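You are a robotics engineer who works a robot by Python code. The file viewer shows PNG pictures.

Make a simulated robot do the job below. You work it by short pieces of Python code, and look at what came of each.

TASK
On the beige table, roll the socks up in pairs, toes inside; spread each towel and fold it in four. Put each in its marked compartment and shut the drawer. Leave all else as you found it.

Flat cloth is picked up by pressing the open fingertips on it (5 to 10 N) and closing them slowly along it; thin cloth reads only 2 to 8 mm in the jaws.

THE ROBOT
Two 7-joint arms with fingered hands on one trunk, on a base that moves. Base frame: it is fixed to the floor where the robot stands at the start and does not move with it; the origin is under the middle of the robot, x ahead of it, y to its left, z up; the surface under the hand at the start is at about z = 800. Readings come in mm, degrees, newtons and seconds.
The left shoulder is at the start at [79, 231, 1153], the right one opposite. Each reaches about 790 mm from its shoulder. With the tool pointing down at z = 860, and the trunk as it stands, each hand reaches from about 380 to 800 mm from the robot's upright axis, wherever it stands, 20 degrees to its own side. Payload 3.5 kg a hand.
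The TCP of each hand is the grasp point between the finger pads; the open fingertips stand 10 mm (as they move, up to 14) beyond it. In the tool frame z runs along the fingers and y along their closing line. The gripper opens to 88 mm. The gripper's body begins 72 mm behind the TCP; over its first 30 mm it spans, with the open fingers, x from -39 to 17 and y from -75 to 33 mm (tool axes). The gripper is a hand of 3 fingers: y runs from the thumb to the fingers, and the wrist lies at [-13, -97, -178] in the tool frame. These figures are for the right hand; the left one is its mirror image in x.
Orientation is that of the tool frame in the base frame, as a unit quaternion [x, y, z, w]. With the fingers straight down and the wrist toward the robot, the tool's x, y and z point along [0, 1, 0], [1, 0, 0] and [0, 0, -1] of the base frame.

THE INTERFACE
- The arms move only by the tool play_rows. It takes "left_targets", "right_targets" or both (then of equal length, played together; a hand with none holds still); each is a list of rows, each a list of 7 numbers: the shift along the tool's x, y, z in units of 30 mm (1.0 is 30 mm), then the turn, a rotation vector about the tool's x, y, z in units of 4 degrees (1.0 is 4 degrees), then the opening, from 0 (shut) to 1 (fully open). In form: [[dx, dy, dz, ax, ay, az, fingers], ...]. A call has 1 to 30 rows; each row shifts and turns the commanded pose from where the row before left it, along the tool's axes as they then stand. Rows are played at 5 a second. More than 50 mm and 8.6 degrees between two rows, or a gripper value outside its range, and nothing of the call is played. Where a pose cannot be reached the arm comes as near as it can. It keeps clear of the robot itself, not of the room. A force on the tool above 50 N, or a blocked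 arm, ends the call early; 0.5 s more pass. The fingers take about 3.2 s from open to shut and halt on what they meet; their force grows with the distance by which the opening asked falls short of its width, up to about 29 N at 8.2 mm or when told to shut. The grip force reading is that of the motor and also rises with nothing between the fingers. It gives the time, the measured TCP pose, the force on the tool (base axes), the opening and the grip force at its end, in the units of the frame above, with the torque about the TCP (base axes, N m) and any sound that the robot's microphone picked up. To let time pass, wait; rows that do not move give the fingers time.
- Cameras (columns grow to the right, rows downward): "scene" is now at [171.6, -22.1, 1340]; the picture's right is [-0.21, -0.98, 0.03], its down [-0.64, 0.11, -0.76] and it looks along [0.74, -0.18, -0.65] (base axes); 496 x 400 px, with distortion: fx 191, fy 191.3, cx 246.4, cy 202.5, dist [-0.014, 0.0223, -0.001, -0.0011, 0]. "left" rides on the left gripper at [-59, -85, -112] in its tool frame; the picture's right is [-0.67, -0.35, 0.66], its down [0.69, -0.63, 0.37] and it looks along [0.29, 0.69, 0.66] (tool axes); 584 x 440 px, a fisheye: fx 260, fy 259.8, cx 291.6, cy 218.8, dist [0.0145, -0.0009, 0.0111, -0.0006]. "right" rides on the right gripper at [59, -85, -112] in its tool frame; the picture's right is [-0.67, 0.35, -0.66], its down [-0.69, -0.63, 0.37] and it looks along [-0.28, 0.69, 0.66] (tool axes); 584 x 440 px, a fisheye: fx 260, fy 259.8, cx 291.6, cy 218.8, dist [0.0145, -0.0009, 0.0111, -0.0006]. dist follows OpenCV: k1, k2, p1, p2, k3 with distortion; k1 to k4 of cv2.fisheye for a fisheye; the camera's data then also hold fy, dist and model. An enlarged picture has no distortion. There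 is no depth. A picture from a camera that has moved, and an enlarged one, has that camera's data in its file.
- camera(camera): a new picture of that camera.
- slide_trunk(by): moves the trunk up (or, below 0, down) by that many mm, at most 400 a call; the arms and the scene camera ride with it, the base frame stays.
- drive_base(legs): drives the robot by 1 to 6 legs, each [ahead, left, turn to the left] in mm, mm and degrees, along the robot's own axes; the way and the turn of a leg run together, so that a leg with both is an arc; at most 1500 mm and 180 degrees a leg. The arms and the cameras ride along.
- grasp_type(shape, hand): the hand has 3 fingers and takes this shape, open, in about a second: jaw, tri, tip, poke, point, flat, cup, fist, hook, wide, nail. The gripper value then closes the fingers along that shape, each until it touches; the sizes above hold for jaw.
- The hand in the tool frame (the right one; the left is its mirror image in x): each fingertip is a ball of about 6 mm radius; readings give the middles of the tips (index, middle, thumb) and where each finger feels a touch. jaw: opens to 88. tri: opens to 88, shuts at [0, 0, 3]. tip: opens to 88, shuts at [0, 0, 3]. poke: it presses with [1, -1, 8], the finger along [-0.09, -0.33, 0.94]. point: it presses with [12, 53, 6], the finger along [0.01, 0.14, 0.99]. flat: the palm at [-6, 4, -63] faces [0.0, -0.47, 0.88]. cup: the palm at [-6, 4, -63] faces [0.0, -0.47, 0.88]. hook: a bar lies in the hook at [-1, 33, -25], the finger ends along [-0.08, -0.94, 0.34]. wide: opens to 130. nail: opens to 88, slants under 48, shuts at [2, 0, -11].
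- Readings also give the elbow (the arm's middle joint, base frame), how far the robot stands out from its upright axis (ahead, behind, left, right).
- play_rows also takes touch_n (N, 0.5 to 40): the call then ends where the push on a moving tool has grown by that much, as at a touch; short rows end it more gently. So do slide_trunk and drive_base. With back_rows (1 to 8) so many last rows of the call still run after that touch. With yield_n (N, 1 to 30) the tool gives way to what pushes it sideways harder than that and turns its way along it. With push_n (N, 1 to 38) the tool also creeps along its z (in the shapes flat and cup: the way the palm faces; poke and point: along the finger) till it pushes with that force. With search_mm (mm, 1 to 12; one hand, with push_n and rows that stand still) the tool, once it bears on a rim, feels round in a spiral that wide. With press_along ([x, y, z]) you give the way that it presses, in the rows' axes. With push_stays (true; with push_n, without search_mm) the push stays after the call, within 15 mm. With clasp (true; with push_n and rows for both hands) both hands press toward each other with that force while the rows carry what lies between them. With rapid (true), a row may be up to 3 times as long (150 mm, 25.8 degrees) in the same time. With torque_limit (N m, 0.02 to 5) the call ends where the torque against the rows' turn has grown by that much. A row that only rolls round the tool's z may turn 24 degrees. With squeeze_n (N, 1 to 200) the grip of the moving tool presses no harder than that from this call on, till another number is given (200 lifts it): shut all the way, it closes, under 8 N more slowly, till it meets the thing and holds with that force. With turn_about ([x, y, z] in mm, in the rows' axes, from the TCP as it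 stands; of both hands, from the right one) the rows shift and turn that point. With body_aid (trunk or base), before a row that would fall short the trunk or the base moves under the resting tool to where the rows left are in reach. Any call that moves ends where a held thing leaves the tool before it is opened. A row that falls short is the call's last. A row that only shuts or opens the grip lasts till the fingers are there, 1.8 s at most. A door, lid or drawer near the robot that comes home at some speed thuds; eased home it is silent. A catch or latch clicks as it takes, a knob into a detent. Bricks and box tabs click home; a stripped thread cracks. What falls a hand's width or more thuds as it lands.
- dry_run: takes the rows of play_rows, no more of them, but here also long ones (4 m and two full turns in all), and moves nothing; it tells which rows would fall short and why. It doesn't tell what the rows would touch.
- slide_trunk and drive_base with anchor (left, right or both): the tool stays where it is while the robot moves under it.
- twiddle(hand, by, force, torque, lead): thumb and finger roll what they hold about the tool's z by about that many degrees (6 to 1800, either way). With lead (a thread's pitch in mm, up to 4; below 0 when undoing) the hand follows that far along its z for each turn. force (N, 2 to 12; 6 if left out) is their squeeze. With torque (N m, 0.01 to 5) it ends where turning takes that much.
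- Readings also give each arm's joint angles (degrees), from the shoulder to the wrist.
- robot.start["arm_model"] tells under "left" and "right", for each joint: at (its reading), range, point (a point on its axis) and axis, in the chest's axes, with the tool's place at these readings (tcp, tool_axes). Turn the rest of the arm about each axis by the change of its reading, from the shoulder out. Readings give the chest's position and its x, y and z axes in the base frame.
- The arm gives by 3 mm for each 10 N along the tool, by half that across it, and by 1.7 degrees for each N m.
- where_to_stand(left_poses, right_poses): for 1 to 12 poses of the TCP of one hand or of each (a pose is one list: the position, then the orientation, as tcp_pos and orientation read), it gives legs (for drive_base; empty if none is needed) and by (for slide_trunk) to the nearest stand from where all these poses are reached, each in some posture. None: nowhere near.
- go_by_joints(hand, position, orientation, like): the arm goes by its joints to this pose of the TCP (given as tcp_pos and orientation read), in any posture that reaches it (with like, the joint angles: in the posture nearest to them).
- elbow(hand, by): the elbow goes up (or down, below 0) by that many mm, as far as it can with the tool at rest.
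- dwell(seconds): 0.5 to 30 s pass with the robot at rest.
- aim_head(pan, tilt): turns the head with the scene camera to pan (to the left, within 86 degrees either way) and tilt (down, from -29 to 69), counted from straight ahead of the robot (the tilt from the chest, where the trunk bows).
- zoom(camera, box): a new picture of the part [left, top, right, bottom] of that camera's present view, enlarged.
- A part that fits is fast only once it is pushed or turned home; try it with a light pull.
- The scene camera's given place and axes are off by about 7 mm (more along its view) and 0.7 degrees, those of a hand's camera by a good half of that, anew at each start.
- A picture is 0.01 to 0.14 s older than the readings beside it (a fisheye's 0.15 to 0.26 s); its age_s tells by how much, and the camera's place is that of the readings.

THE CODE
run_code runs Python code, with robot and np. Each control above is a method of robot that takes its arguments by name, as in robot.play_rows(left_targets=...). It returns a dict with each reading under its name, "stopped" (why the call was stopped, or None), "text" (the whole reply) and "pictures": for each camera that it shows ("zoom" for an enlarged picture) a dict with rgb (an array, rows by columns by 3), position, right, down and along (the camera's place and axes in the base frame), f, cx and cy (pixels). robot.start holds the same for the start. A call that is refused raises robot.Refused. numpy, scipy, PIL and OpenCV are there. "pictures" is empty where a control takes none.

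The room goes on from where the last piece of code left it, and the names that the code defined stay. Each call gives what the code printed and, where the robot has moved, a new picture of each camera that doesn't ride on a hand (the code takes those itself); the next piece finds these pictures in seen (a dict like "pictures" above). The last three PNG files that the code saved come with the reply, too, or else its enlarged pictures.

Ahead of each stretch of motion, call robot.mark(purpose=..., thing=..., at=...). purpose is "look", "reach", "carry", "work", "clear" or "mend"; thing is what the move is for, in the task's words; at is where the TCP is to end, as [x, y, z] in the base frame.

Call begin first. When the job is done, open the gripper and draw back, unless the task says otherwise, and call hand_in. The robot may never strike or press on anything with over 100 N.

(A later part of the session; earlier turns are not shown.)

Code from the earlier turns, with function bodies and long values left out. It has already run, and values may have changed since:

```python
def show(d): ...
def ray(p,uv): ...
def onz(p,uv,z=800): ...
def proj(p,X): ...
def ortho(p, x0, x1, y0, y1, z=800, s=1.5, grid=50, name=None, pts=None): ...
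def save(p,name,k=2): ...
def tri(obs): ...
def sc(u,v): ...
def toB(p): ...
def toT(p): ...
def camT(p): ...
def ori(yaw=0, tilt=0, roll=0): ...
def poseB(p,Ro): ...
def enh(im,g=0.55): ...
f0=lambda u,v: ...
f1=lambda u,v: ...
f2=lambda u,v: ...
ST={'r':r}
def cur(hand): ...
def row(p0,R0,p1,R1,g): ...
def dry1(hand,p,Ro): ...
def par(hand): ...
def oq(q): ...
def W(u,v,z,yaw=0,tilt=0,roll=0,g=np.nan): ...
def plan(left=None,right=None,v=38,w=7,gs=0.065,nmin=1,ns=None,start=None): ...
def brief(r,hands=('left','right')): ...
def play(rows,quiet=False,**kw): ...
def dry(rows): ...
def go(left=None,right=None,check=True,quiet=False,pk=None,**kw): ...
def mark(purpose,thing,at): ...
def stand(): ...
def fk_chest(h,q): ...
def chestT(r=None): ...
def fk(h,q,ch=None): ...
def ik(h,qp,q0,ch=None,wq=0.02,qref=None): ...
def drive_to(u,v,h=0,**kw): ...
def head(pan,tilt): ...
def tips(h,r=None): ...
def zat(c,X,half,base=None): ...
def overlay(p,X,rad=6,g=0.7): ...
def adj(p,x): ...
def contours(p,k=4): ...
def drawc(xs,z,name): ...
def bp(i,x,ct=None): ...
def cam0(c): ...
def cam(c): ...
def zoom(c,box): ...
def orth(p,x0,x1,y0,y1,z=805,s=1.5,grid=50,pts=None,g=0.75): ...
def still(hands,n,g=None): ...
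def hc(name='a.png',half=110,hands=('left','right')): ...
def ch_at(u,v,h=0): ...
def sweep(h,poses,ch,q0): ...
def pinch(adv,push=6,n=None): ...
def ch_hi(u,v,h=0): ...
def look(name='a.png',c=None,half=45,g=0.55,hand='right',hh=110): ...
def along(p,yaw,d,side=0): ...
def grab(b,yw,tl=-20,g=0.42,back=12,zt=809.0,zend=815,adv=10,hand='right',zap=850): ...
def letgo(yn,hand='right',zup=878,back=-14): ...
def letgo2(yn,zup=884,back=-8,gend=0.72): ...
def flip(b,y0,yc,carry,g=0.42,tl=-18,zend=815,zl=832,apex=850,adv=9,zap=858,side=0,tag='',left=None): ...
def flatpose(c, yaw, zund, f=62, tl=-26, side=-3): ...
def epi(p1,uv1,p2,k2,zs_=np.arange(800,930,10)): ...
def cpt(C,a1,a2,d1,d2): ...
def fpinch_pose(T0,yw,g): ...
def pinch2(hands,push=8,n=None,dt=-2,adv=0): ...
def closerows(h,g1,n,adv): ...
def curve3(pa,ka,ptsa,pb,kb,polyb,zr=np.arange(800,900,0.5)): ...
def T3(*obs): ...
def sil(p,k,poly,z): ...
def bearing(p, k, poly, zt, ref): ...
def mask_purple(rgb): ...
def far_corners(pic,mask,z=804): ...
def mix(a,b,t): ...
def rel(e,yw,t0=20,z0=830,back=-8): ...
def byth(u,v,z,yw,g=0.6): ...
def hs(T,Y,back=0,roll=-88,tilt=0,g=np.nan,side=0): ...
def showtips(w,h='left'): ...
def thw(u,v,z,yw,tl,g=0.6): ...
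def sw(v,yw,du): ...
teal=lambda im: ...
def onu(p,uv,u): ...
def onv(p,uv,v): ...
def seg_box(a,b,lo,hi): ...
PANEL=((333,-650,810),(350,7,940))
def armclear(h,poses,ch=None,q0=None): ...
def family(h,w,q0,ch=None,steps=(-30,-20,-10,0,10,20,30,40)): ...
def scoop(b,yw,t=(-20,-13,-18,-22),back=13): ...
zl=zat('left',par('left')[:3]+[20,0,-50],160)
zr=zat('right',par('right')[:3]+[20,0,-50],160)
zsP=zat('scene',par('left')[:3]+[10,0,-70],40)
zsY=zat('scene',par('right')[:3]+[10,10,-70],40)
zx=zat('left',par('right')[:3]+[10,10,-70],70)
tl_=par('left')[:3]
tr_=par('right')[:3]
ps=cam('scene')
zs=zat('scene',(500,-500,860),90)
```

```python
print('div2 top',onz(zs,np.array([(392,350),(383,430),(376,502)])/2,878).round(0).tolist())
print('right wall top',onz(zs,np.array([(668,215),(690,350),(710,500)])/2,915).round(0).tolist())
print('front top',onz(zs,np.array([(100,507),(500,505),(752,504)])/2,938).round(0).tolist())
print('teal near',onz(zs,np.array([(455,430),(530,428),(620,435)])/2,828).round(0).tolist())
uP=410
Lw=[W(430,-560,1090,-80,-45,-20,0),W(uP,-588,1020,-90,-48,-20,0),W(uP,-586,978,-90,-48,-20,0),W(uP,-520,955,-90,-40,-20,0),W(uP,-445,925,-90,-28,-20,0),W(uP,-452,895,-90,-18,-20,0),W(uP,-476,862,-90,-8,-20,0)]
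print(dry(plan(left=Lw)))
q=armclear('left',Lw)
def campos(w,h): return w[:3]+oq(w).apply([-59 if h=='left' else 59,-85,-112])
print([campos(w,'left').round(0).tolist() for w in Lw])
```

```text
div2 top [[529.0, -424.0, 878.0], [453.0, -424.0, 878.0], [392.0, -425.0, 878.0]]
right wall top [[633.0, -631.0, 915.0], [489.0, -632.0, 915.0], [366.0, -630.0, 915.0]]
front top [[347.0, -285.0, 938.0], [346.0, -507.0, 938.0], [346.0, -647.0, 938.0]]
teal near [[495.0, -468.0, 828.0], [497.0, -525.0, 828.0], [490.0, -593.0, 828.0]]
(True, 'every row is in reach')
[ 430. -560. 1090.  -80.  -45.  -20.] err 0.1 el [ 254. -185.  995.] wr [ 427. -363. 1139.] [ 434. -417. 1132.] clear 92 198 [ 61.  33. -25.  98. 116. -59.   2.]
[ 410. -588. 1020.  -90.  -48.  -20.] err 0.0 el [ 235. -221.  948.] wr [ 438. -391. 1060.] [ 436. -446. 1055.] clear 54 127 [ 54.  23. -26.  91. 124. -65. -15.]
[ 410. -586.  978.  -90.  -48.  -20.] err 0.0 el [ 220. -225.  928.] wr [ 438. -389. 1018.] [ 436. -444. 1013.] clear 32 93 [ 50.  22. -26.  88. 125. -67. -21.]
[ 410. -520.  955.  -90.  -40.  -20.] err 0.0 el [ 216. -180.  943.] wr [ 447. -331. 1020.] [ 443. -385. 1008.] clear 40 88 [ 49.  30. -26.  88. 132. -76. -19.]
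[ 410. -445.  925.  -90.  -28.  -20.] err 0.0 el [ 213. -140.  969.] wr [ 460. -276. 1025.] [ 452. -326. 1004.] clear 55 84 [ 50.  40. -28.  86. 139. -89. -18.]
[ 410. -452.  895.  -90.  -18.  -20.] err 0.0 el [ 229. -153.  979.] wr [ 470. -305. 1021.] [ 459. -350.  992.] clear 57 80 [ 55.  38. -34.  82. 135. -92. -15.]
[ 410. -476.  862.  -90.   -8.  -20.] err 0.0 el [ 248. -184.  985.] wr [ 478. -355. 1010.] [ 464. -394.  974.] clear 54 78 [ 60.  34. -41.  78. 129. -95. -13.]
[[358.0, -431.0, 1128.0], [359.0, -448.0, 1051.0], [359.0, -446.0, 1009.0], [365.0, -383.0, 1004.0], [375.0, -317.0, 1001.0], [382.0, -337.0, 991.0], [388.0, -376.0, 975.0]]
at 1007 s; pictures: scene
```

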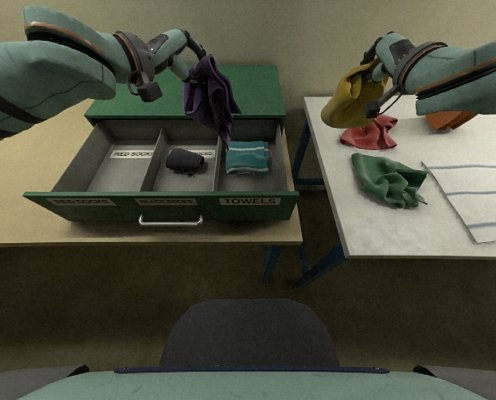

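```python
r=go(left=[W(425,-570,1105,-85,-46,-20,0)],v=30)
el=toT(ST['r']['left_elbow']); print(el)
if el[2]<1130:
    r=robot.elbow(hand='left',by=float(1170-el[2])); ST['r']=r; brief(r,('left',))
q=armclear('left',Lw[1:])
print(dry(plan(left=Lw[1:])))
zs=zat('scene',(420,-540,960),85); save(enh(zs['rgb'],.6),'z.png',2)
zl=zat('left',par('left')[:3]+[10,0,-70],170); save(enh(zl['rgb'],.6),'l.png',1.5)
```

```text
t=1009.4 stop=None
 left [ 424.9 -571.1 1104.6  -84.8  -46.   -20.1] F=[-0.1  3.3 -0.3] w=5.7 gf=29.2 el=[ 268. -160. 1056.]
  | left joints allow a turn about the tool's z of: [70.0, -30.0]
[ 267.5 -160.  1056. ]
t=1010.5 stop=None
 left [ 425.1 -571.  1104.9  -84.7  -45.9  -20.1] F=[ 0.   2.8 -1. ] w=5.7 gf=28.5 el=[ 268. -140. 1120.]
  | left hand out of reach, approached as far as the arm can: row 1
[ 410. -588. 1020.  -90.  -48.  -20.] err 0.0 el [ 266. -161. 1049.] wr [ 438. -391. 1060.] [ 436. -446. 1055.] clear 113 127 [ 71.  43. -57.  92. 159. -39. -46.]
[ 410. -586.  978.  -90.  -48.  -20.] err 0.0 el [ 258. -165. 1022.] wr [ 438. -389. 1018.] [ 436. -444. 1013.] clear 80 93 [ 66.  41. -57.  89. 159. -41. -50.]
[ 410. -520.  955.  -90.  -40.  -20.] err 0.0 el [ 245. -128. 1042.] wr [ 447. -331. 1020.] [ 443. -385. 1008.] clear 90 88 [ 66.  49. -59.  89. 161. -52. -47.]
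[ 410. -445.  925.  -90.  -28.  -20.] err 0.0 el [ 234. -103. 1066.] wr [ 460. -276. 1025.] [ 452. -326. 1004.] clear 103 84 [ 67.  56. -62.  86. 162. -66. -42.]
[ 410. -452.  895.  -90.  -18.  -20.] err 0.0 el [ 253. -124. 1074.] wr [ 470. -305. 1021.] [ 459. -350.  992.] clear 107 80 [ 72.  52. -69.  83. 156. -68. -38.]
[ 410. -476.  862.  -90.   -8.  -20.] err 0.0 el [ 275. -162. 1077.] wr [ 478. -355. 1010.] [ 464. -394.  974.] clear 107 78 [ 78.  45. -75.  78. 150. -69. -33.]
(True, 'every row is in reach')
at 1012 s; pictures: scene, z.png, l.png
```

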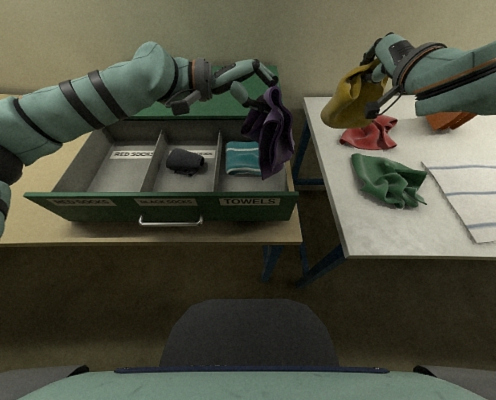

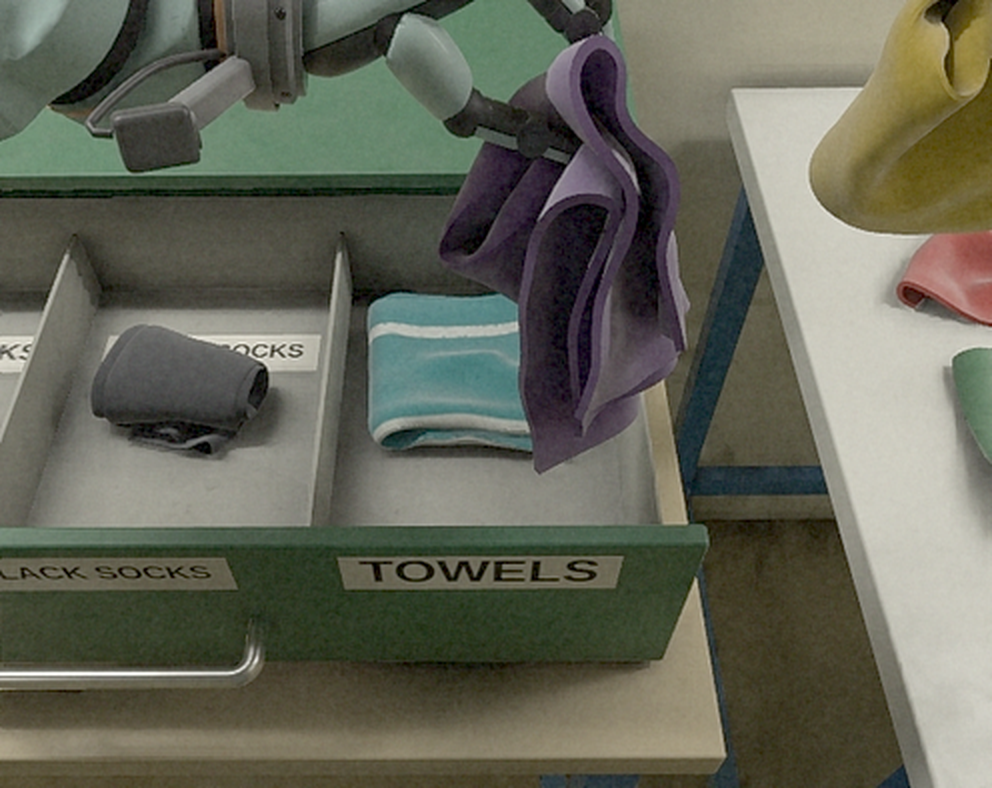

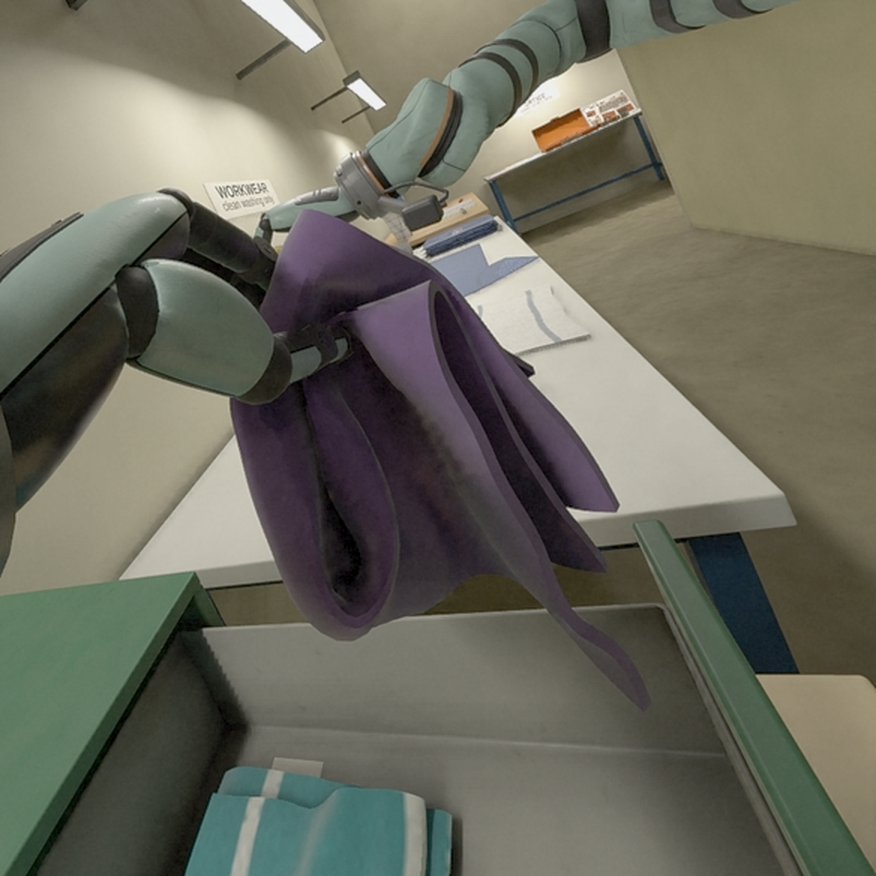

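```python
tl_=par('left')[:3]
for n,a,b in [('bottom',(539,471),(645,707)),('2nd',(580,432),(602,570)),('3rd',(668,338),(614,509)),('top',(683,349),(533,373)),('spine near',(444,252),(345,628)),('low tube right',(580,198),(432,285))]:
    X,e=tri([(zs,np.array(a)/2),(zl,np.array(b)/1.5)]); print('P',n,X.round(0),(X-tl_).round(0),np.round(e,1))
```

```text
P bottom [ 371. -559.  952.] [ -54.   12. -153.] [1.7 1.7]
P 2nd [ 367. -576.  987.] [ -59.   -5. -118.] [1.9 1.9]
P 3rd [ 364. -596. 1023.] [-61. -25. -82.] [26.3 26.3]
P top [ 361. -615. 1046.] [-64. -44. -59.] [1.5 1.5]
P spine near [ 429. -511. 1045.] [  3.  60. -60.] [1. 1.]
P low tube right [ 377. -566. 1110.] [-48.   5.   5.] [0.2 0.2]
at 1012 s; pictures: none, as the robot has not moved
```

```python
Lw=[W(455,-580,1020,-90,-50,-14,0),W(455,-579,972,-90,-50,-12,0),W(436,-522,940,-90,-44,-10,0)]
q=armclear('left',Lw)
r=go(left=Lw,v=[22,14,14])
zs=zat('scene',(440,-540,880),70); save(enh(zs['rgb'],.55),'z.png',2)
zl=zat('left',par('left')[:3]+[10,-30,-60],170); save(enh(zl['rgb'],.55),'l.png',1.5)
```

```text
[ 455. -580. 1020.  -90.  -50.  -14.] err 0.0 el [ 272. -180. 1041.] wr [ 477. -382. 1056.] [ 476. -436. 1053.] clear 105 149 [ 71.  39. -53.  80. 162. -48. -52.]
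[ 455. -579.  972.  -90.  -50.  -12.] err 0.0 el [ 263. -187. 1012.] wr [ 476. -381. 1008.] [ 475. -435. 1006.] clear 71 117 [ 66.  36. -52.  77. 161. -51. -59.]
[ 436. -522.  940.  -90.  -44.  -10.] err 0.0 el [ 242. -141. 1015.] wr [ 459. -329.  997.] [ 457. -383.  989.] clear 66 90 [ 62.  44. -54.  84. 160. -53. -59.]
t=1014.9 stop=stopped in row 9 (left hand): the arm was blocked (forearm on something outside); the commanded pose is now the measured one
 left [ 458.1 -577.3  981.4  -89.9  -49.7  -11.5] F=[-0.5  2.6  0.6] w=5.5 gf=29.4 el=[ 253. -199.  986.]
  | left joints allow a turn about the tool's z of: [80.0, -180.0]
  | the left forearm leant on something, up to 69 N
  | hardest press of base, trunk or arm so far: 66 N
  | stops so far: 1
  | stopped in row 9 (left hand): the arm was blocked (forearm on something outside); the commanded pose is now the measured one
at 1016 s; hardest press of base, trunk or arm so far: 66 N; pictures: scene, z.png, l.png
```

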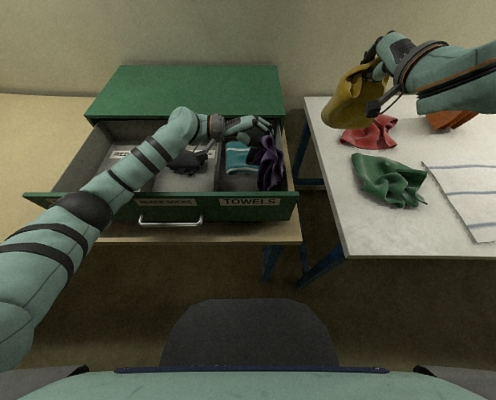

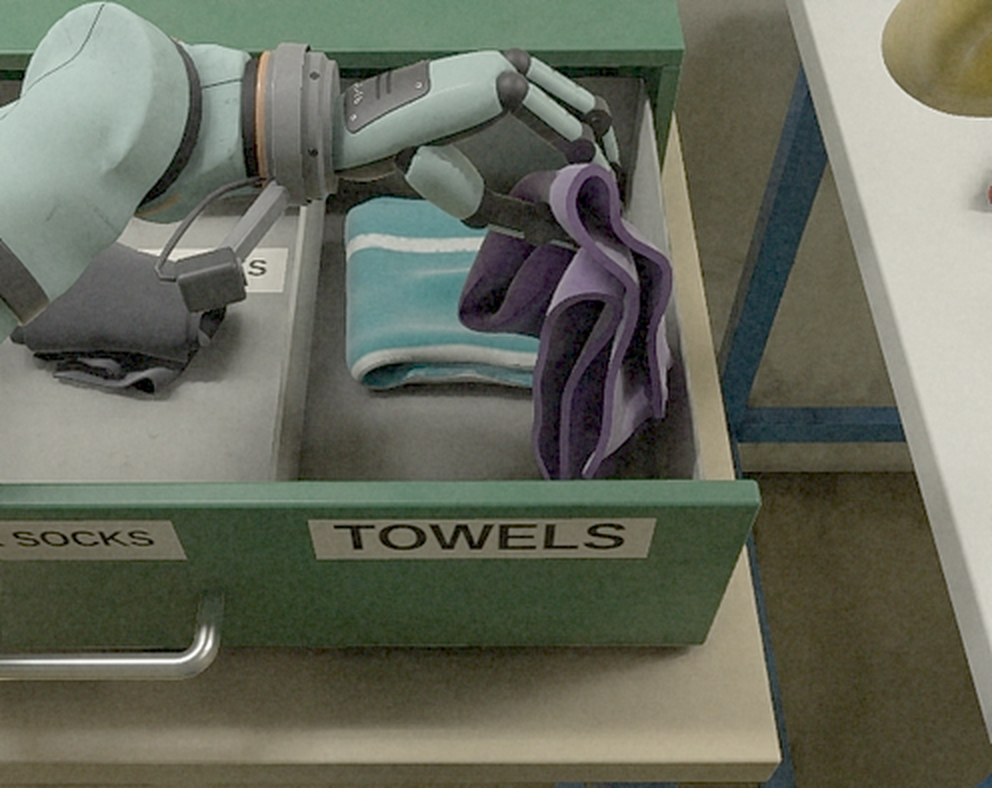

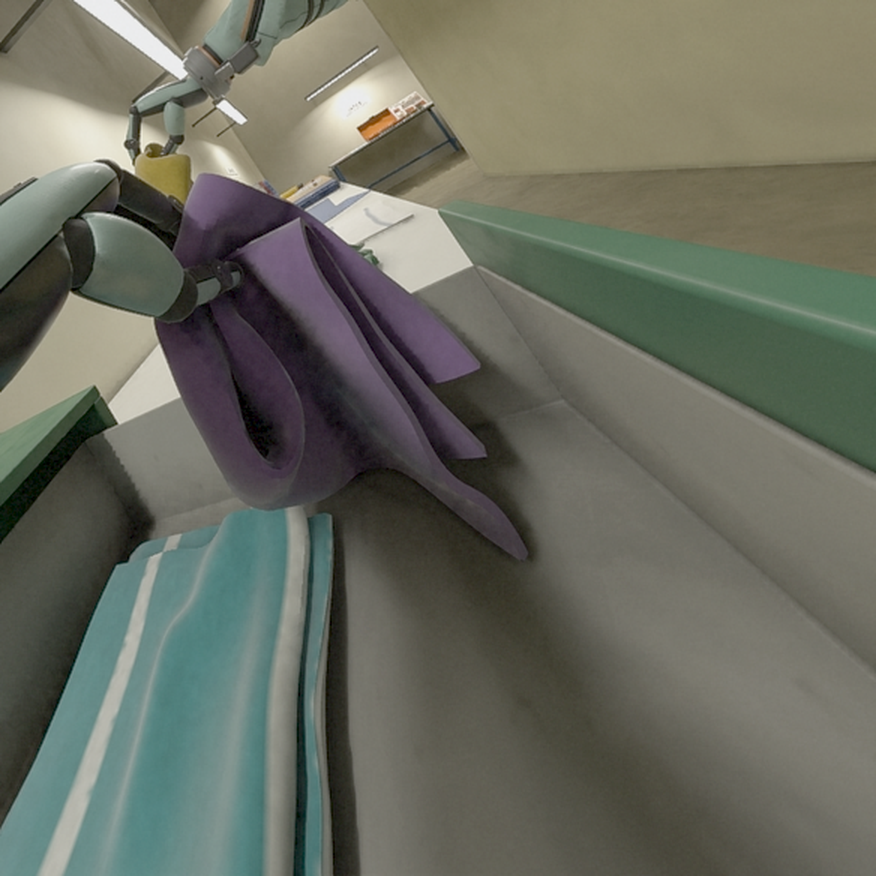

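```python
q=armclear('left',[par('left')])
print('front top',onz(zs,np.array([(100,484),(500,482),(755,480)])/2,938).round(0).tolist())
print(chestT()[0], ST['r']['trunk travel left (down, up)'])
mark('mend','purple towel: raise the arm clear of the drawer',par('left'))
r=robot.slide_trunk(by=110,anchor='both'); ST['r']=r; brief(r)
print(chestT()[0], r['chest axes'])
q=armclear('left',[par('left')]); print(r['left_joint angles'])
```

```text
[ 458. -577.  981.  -90.  -50.  -11.] err 0.0 el [ 255. -202.  985.] wr [ 478. -379. 1019.] [ 478. -434. 1016.] clear 56 125 [ 61.  30. -40.  77. 146. -57. -47.]
front top [[346.0, -364.0, 938.0], [346.0, -537.0, 938.0], [346.0, -646.0, 938.0]]
[ -51.5 -526.1 1129.8] [-208.0, 247.0]
t=1018.4 stop=None
 left [ 458.9 -577.3  980.   -89.8  -49.7  -11.6] F=[-0.   3.8 -0.3] w=5.5 gf=29.3 el=[ 218. -265. 1079.]
 right [ 545.4 -791.3 1104.8    5.7  -41.9  -12.2] F=[ 1.7  0.3 -1. ] w=5.3 gf=28.6 el=[ 164. -992. 1292.]
  | hardest press of base, trunk or arm so far: 66 N
  | stops so far: 1
[ -84.2 -526.4 1242.5] [[0.9896, -0.133, -0.0546], [0.1333, 0.9911, 0.0009], [0.054, -0.0082, 0.9985]]
[ 459. -577.  980.  -90.  -50.  -12.] err 0.0 el [ 220. -271. 1080.] wr [ 479. -379. 1018.] [ 479. -434. 1015.] clear 106 125 [ 55.  15. -38.  43. 155. -75. -65.]
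[54.4, 15.7, -38.5, 45.6, 154.4, -74.0, -64.6]
at 1018 s; hardest press of base, trunk or arm so far: 66 N; pictures: scene
```

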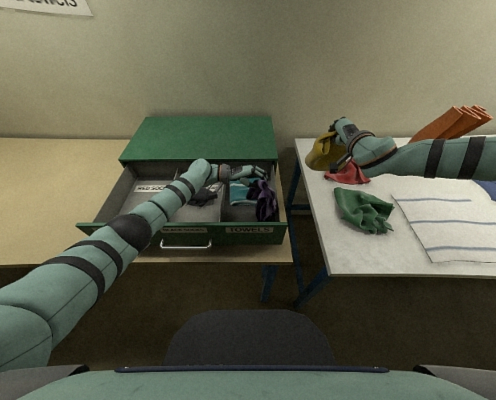

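```python
def worst(h,poses,ch=None,q0=None):
    ch=ch or chestT(); q=np.array(q0 if q0 is not None else ST['r'][h+'_joint angles'],float)
    for w in poses:
        q,e=ik(h,w,q,ch,wq=0.03); p,Ro,pts,ax=fk(h,q,ch)
        S,E_,Wr=pts[1],pts[3],pts[5]; n=(Wr-S)/np.linalg.norm(Wr-S); c=S+n*((E_-S)@n); rad=np.linalg.norm(E_-c)
        a=np.cross(n,[0,0,1]); a/=np.linalg.norm(a); b=np.cross(a,n)
        els=[c+rad*(np.cos(t)*a+np.sin(t)*b) for t in np.linspace(0,2*np.pi,72)]
        cl=[seg_box(x,Wr,*PANEL) for x in els]
        print(w[:6].round(0),'err %.1f'%e,'d %.0f'%np.linalg.norm(Wr-S),'el',E_.round(0),'wr',Wr.round(0),'clear %.0f worst %.0f'%(seg_box(E_,Wr,*PANEL),min(cl)),'hand %.0f'%seg_box(pts[6],p+Ro@[-11 if h=='right' else 11,-40,-90],*PANEL))
    return q
Lw=[W(452,-572,968,-90,-44,-12,0),W(436,-522,945,-90,-32,-12,0)]
L2=[W(415,-465,930,-90,-22,-14,0),W(408,-462,895,-90,-12,-16,0),W(408,-476,862,-90,-4,-18,0)]
q=worst('left',Lw+L2); print(dry(plan(left=Lw+L2)))
```

```text
[ 452. -572.  968.  -90.  -44.  -12.] err 0.0 d 562 el [ 221. -261. 1083.] wr [ 477. -379. 1025.] clear 111 worst 96 hand 135
[ 436. -522.  945.  -90.  -32.  -12.] err 0.0 d 545 el [ 218. -216. 1091.] wr [ 469. -346. 1040.] clear 121 worst 98 hand 122
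[ 415. -465.  930.  -90.  -22.  -14.] err 0.0 d 528 el [ 210. -174. 1105.] wr [ 458. -309. 1052.] clear 132 worst 99 hand 107
[ 408. -462.  895.  -90.  -12.  -16.] err 0.0 d 537 el [ 221. -192. 1110.] wr [ 463. -330. 1039.] clear 127 worst 95 hand 95
[ 408. -476.  862.  -90.   -4.  -18.] err 0.0 d 558 el [ 234. -235. 1110.] wr [ 473. -367. 1020.] clear 118 worst 91 hand 95
(True, 'every row is in reach')
at 1019 s; hardest press of base, trunk or arm so far: 66 N; pictures: scene
```

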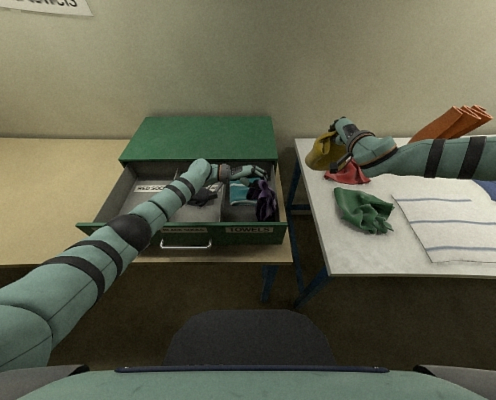

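```python
mark('carry','purple towel',(408,-476,862))
r=go(left=Lw,v=[10,12])
q=worst('left',[par('left')])
zs=zat('scene',(440,-540,880),55); save(enh(zs['rgb'],.5),'z.png',2)
zl=zat('left',par('left')[:3]+[10,-30,-60],170); save(enh(zl['rgb'],.55),'l.png',1.5)
```

```text
t=1021.1 stop=None
 left [ 435.5 -521.6  945.7  -90.1  -31.9  -12.1] F=[0.1 1.7 0.2] w=5.5 gf=29.5 el=[ 209. -220. 1078.]
  | left joints allow a turn about the tool's z of: [30.0, -40.0]
  | hardest press of base, trunk or arm so far: 66 N
  | stops so far: 1
[ 436. -522.  946.  -90.  -32.  -12.] err 0.0 d 545 el [ 211. -224. 1079.] wr [ 469. -345. 1041.] clear 117 worst 99 hand 122
at 1022 s; hardest press of base, trunk or arm so far: 66 N; pictures: scene, z.png, l.png
```

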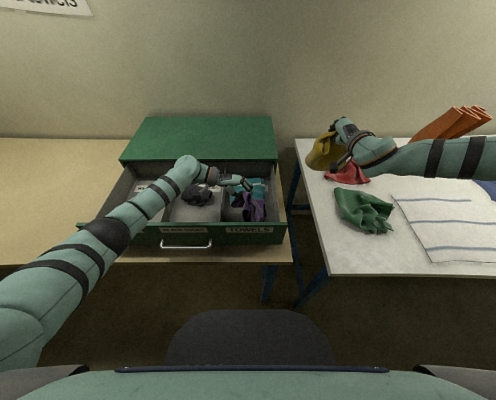

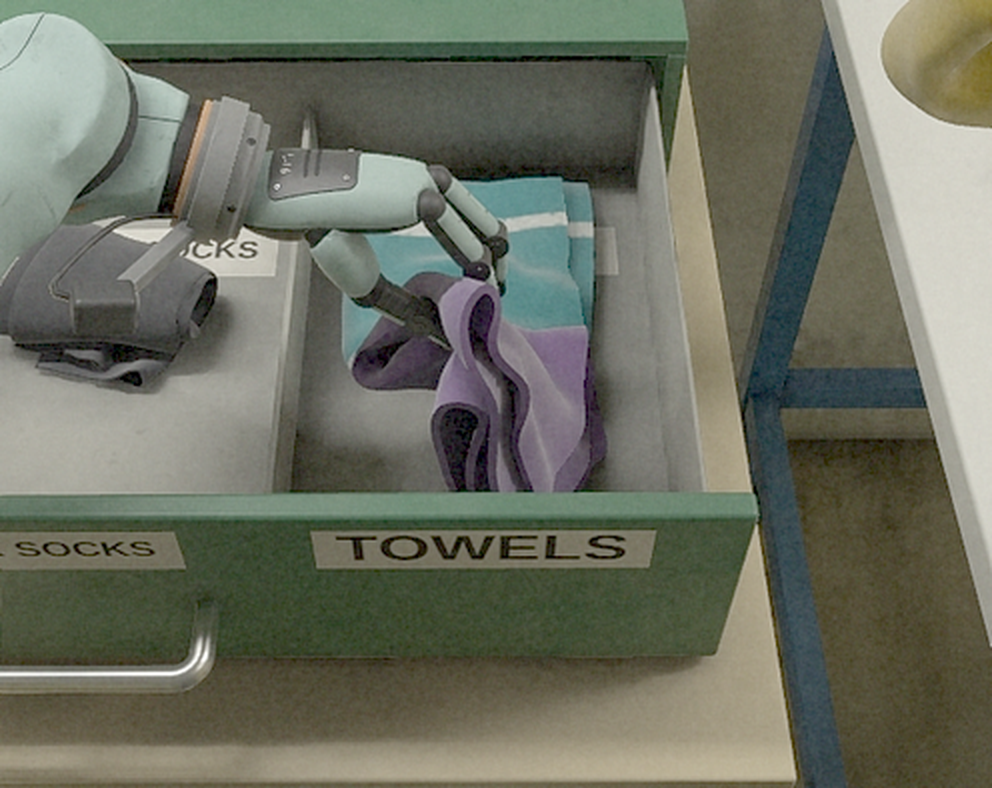

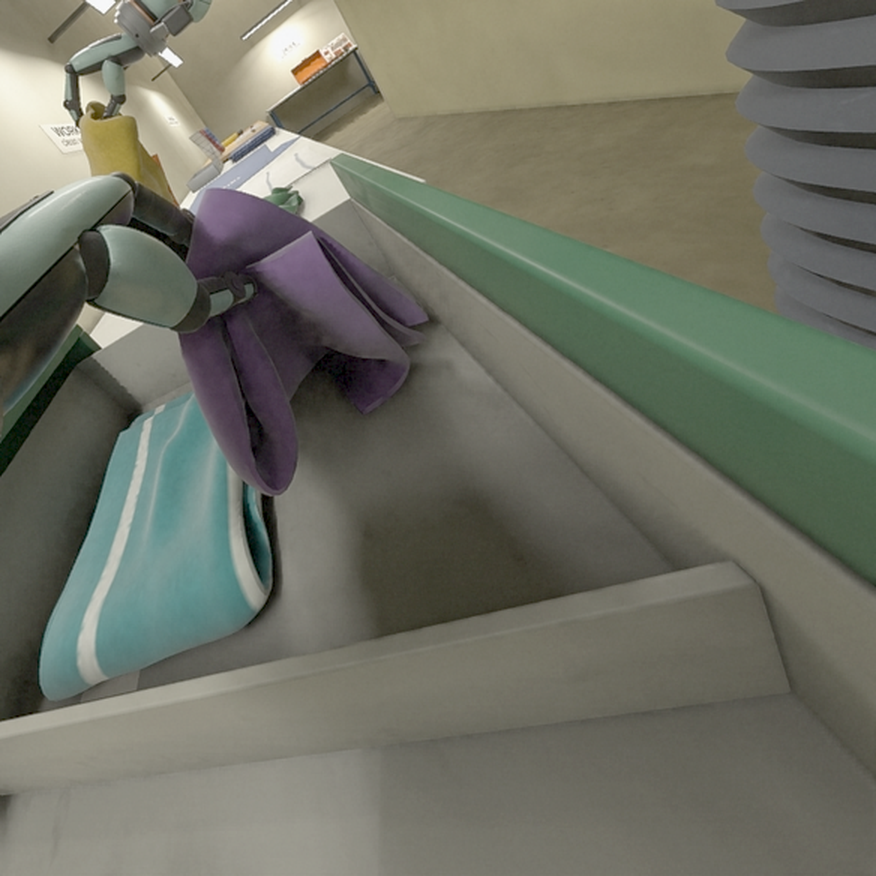

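```python
Lw=[W(432,-545,1040,-90,-42,-10,0),W(432,-600,1098,-90,-48,-8,0),W(432,-668,1092,-90,-50,-8,0),W(432,-668,1048,-90,-48,-8,0)]
pr_=par('right'); Rw=[pr_+np.array([8*i,-14*i,4*i,0,0,0,0]) for i in (1,2,3,3)]
q=worst('left',Lw); print(dry(plan(left=Lw,right=Rw)))
mark('mend','purple towel',Lw[-1])
r=go(left=Lw,right=Rw,v=[22,22,18,14])
zs=zat('scene',(440,-620,940),55); save(enh(zs['rgb'],.5),'z.png',2)
zl=zat('left',par('left')[:3]+[10,-10,-60],170); save(enh(zl['rgb'],.55),'l.png',1.5)
```

```text
[ 432. -545. 1040.  -90.  -42.  -10.] err 0.0 d 513 el [ 210. -207. 1084.] wr [ 456. -354. 1104.] clear 153 worst 129 hand 170
[ 432. -600. 1098.  -90.  -48.   -8.] err 0.0 d 507 el [ 223. -235. 1093.] wr [ 451. -403. 1143.] clear 173 worst 149 hand 210
[ 432. -668. 1092.  -90.  -50.   -8.] err 0.0 d 528 el [ 229. -290. 1093.] wr [ 450. -470. 1130.] clear 168 worst 152 hand 202
[ 432. -668. 1048.  -90.  -48.   -8.] err 0.0 d 539 el [ 221. -299. 1082.] wr [ 451. -471. 1093.] clear 147 worst 134 hand 168
(True, 'every row is in reach')
t=1025.9 stop=None
 left [ 432.9 -667.5 1049.   -89.8  -47.9   -7.8] F=[-1.4  1.  -0.4] w=5.1 gf=29.0 el=[ 221. -293. 1082.]
 right [ 569.8 -832.6 1117.2    5.8  -42.   -12.2] F=[ 1.3 -0.9 -1.8] w=5.3 gf=28.9 el=[ 155. -998. 1297.]
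  | left joints allow a turn about the tool's z of: [30.0, -30.0]
  | right joints allow a turn about the tool's z of: [170.0, -300.0]
  | hardest press of base, trunk or arm so far: 66 N
  | stops so far: 1
at 1027 s; hardest press of base, trunk or arm so far: 66 N; pictures: scene, z.png, l.png
```

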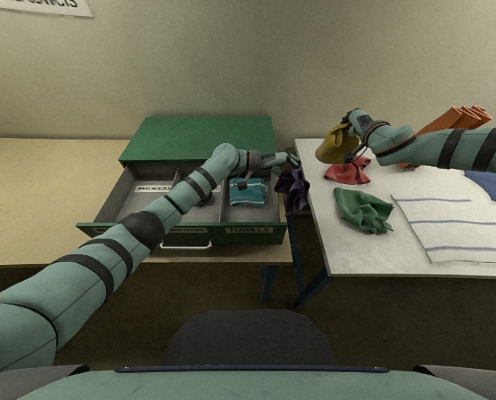

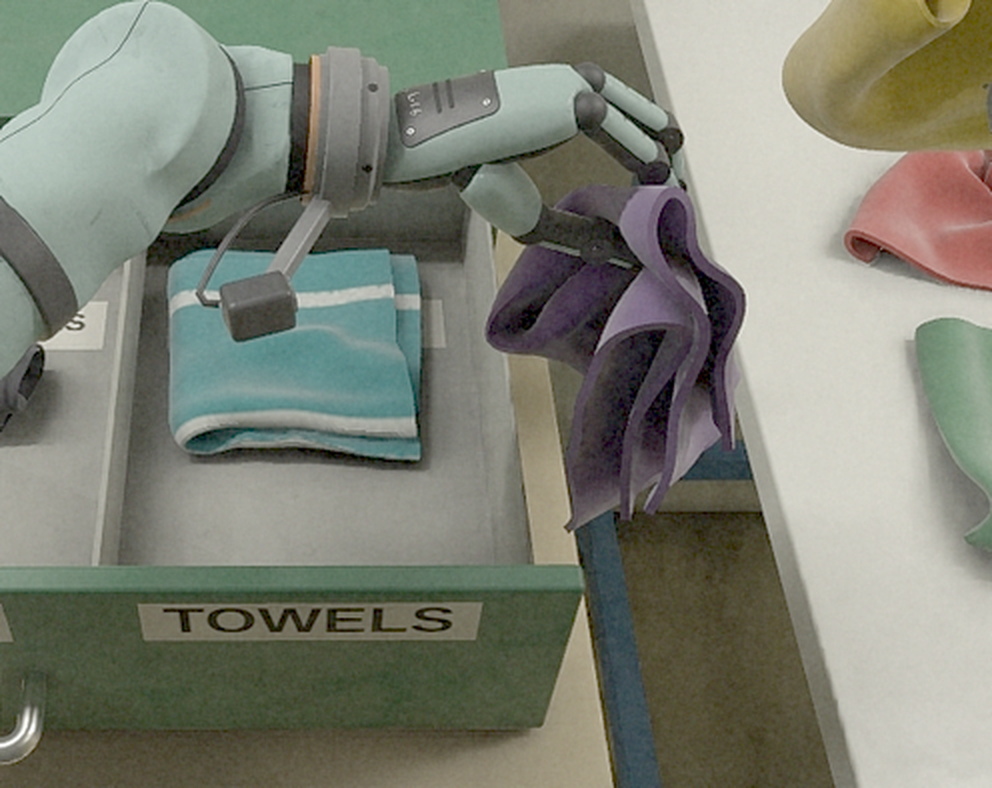

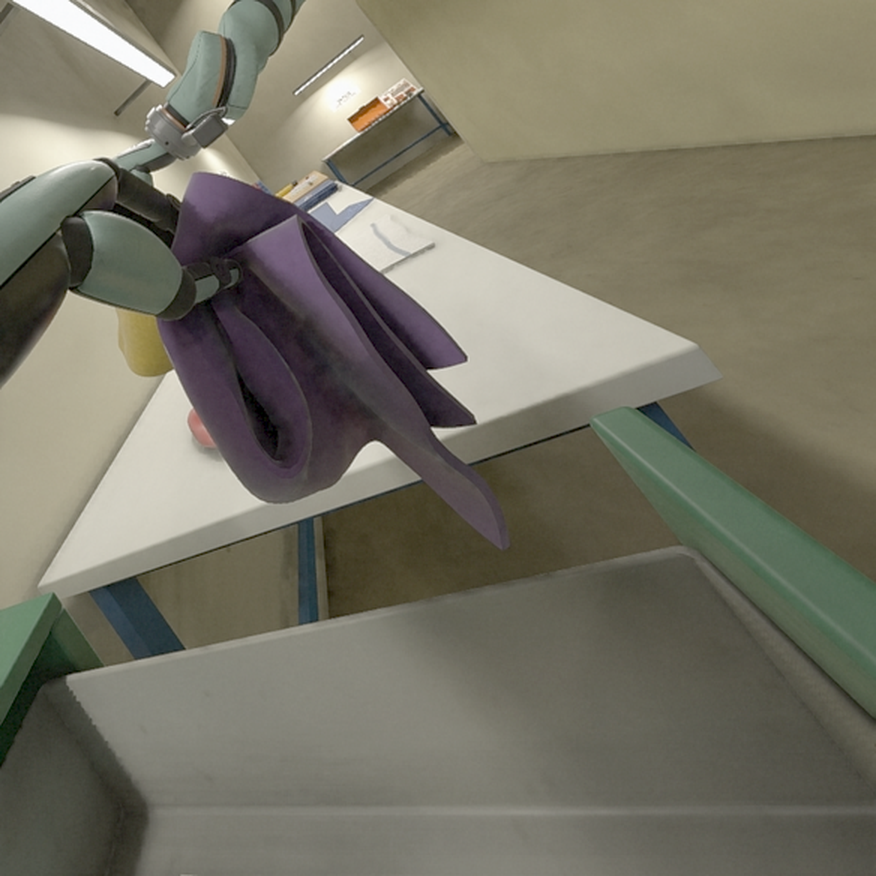

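```python
Lw=[W(432,-655,1008,-90,-42,-8,0),W(432,-595,975,-90,-36,-8,0),W(430,-535,932,-90,-26,-10,0)]
q=worst('left',Lw); print(dry(plan(left=Lw)))
mark('carry','purple towel',(412,-476,862))
r=go(left=Lw,v=[12,13,13])
zs=zat('scene',(440,-560,890),50); save(enh(zs['rgb'],.5),'z.png',2)
zl=zat('left',par('left')[:3]+[10,-30,-40],170); save(enh(zl['rgb'],.55),'l.png',1.5)
```

```text
[ 432. -655. 1008.  -90.  -42.   -8.] err 0.0 d 545 el [ 221. -296. 1082.] wr [ 454. -464. 1073.] clear 137 worst 123 hand 145
[ 432. -595.  975.  -90.  -36.   -8.] err 0.0 d 538 el [ 216. -256. 1078.] wr [ 457. -412. 1059.] clear 127 worst 110 hand 129
[ 430. -535.  932.  -90.  -26.  -10.] err 0.0 d 541 el [ 215. -229. 1083.] wr [ 463. -370. 1045.] clear 121 worst 101 hand 115
(True, 'every row is in reach')
t=1031.3 stop=None
 left [ 430.6 -534.6  932.5  -90.3  -26.3  -10.2] F=[-0.7  1.3  0.4] w=5.1 gf=28.9 el=[ 214. -226. 1082.]
  | left joints allow a turn about the tool's z of: [30.0, -40.0]
  | hardest press of base, trunk or arm so far: 66 N
  | stops so far: 1
at 1032 s; hardest press of base, trunk or arm so far: 66 N; pictures: scene, z.png, l.png
```

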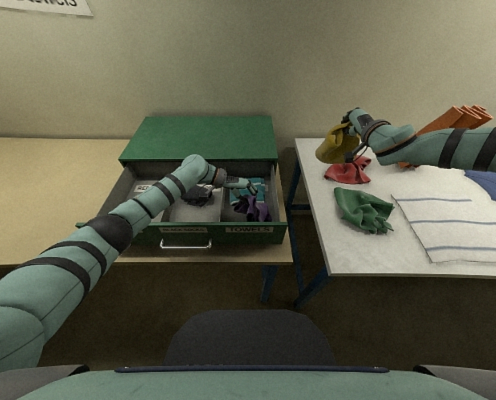

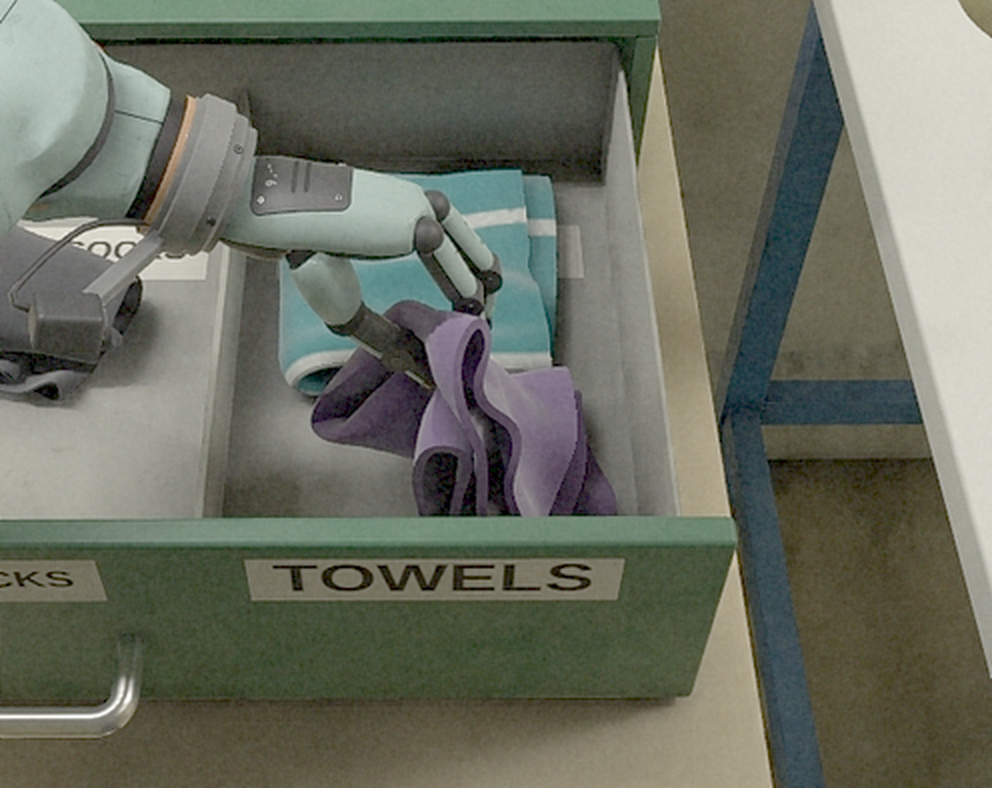

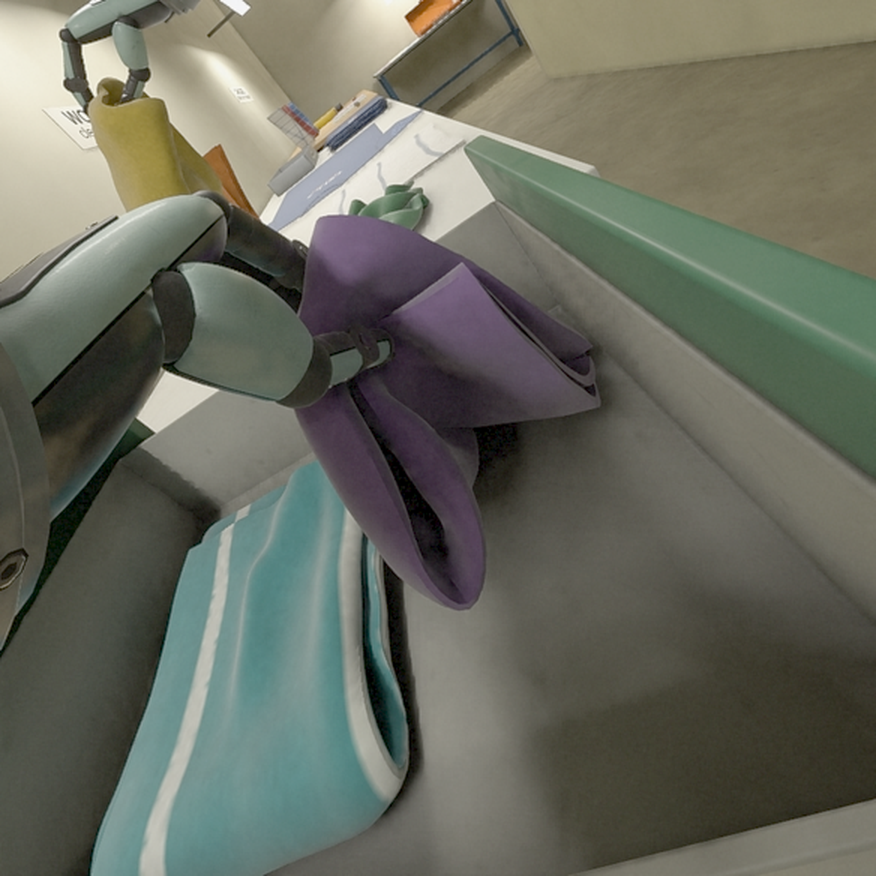

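```python
Lw=[W(460,-528,918,-108,-26,-4,0),W(452,-512,888,-110,-20,-4,0),W(424,-484,874,-102,-10,-8,0)]
q=worst('left',Lw); print(dry(plan(left=Lw))); print([campos(w,'left').round(0).tolist() for w in Lw])
r=go(left=Lw,v=[10,10,10])
zs=zat('scene',(440,-540,870),45); save(enh(zs['rgb'],.5),'z.png',2)
zl=zat('left',par('left')[:3]+[20,-30,-30],170); save(enh(zl['rgb'],.55),'l.png',1.5)
```

```text
[ 460. -528.  918. -108.  -26.   -4.] err 10.8 d 590 el [ 251. -333. 1143.] wr [ 515. -375. 1040.] clear 153 worst 153 hand 144
[ 452. -512.  888. -110.  -20.   -4.] err 10.3 d 590 el [ 248. -333. 1137.] wr [ 510. -375. 1027.] clear 142 worst 142 hand 132
[ 424. -484.  874. -102.  -10.   -8.] err 15.8 d 589 el [ 246. -348. 1140.] wr [ 507. -370. 1020.] clear 138 worst 128 hand 123
(False, 'left hand would fall short: row 3, 4 (row 3: the arm is stretched; short by 6.0 mm and 3.0 degrees; another posture of the arm reaches the last pose; with body_aid the robot looks for a place from which the rows are in reach)')
[[447.0, -392.0, 985.0], [442.0, -383.0, 968.0], [401.0, -374.0, 977.0]]
NOT PLAYED left hand would fall short: row 3, 4 (row 3: the arm is stretched; short by 6.0 mm and 3.0 degrees; another posture of the arm reaches the last pose; with body_aid the robot looks for a place from which the rows are in reach)
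Traceback (most recent call last):
  File "code332", line 4, in <module>
    r=go(left=Lw,v=[10,10,10])
  File "code14", line 78, in go
    if not ok: print('NOT PLAYED',t); raise RuntimeError('unreachable')
                                      ^^^^^^^^^^^^^^^^^^^^^^^^^^^^^^^^^
RuntimeError: unreachable
at 1032 s; hardest press of base, trunk or arm so far: 66 N; pictures: scene
```

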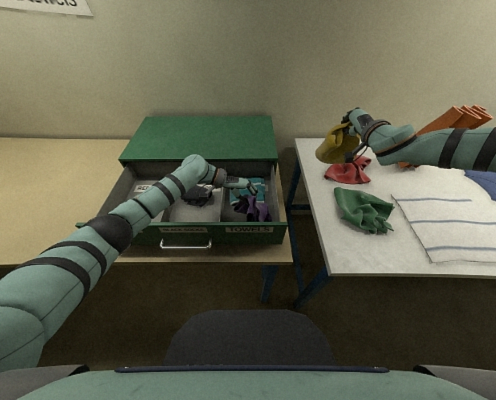

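```python
Lw=[W(460,-528,918,-97,-26,2,0),W(455,-514,888,-98,-20,2,0),W(424,-484,874,-96,-10,-6,0)]
q=worst('left',Lw); ok,t=dry(plan(left=Lw)); print(t); print([campos(w,'left').round(0).tolist() for w in Lw])
if ok:
    r=go(left=Lw,v=[10,10,10])
    zs=zat('scene',(440,-540,870),45); save(enh(zs['rgb'],.5),'z.png',2)
    zl=zat('left',par('left')[:3]+[20,-30,-30],170); save(enh(zl['rgb'],.55),'l.png',1.5)
```

```text
[ 460. -528.  918.  -97.  -26.    2.] err 0.0 d 566 el [ 227. -260. 1092.] wr [ 489. -365. 1036.] clear 123 worst 108 hand 135
[ 455. -514.  888.  -98.  -20.    2.] err 0.0 d 567 el [ 226. -259. 1090.] wr [ 484. -365. 1022.] clear 113 worst 99 hand 124
[ 424. -484.  874.  -96.  -10.   -6.] err 0.0 d 548 el [ 220. -226. 1091.] wr [ 466. -361. 1030.] clear 115 worst 92 hand 100
every row is in reach
[[415.0, -396.0, 979.0], [410.0, -388.0, 962.0], [386.0, -376.0, 975.0]]
t=1035.1 stop=None
 left [ 423.6 -484.5  873.5  -95.6   -9.7   -5.8] F=[2.7 0.4 0.3] w=2.2 gf=29.1 el=[ 216. -221. 1088.]
  | left joints allow a turn about the tool's z of: [30.0, -180.0]
  | hardest press of base, trunk or arm so far: 66 N
  | stops so far: 1
at 1035 s; hardest press of base, trunk or arm so far: 66 N; pictures: scene, z.png, l.png
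```

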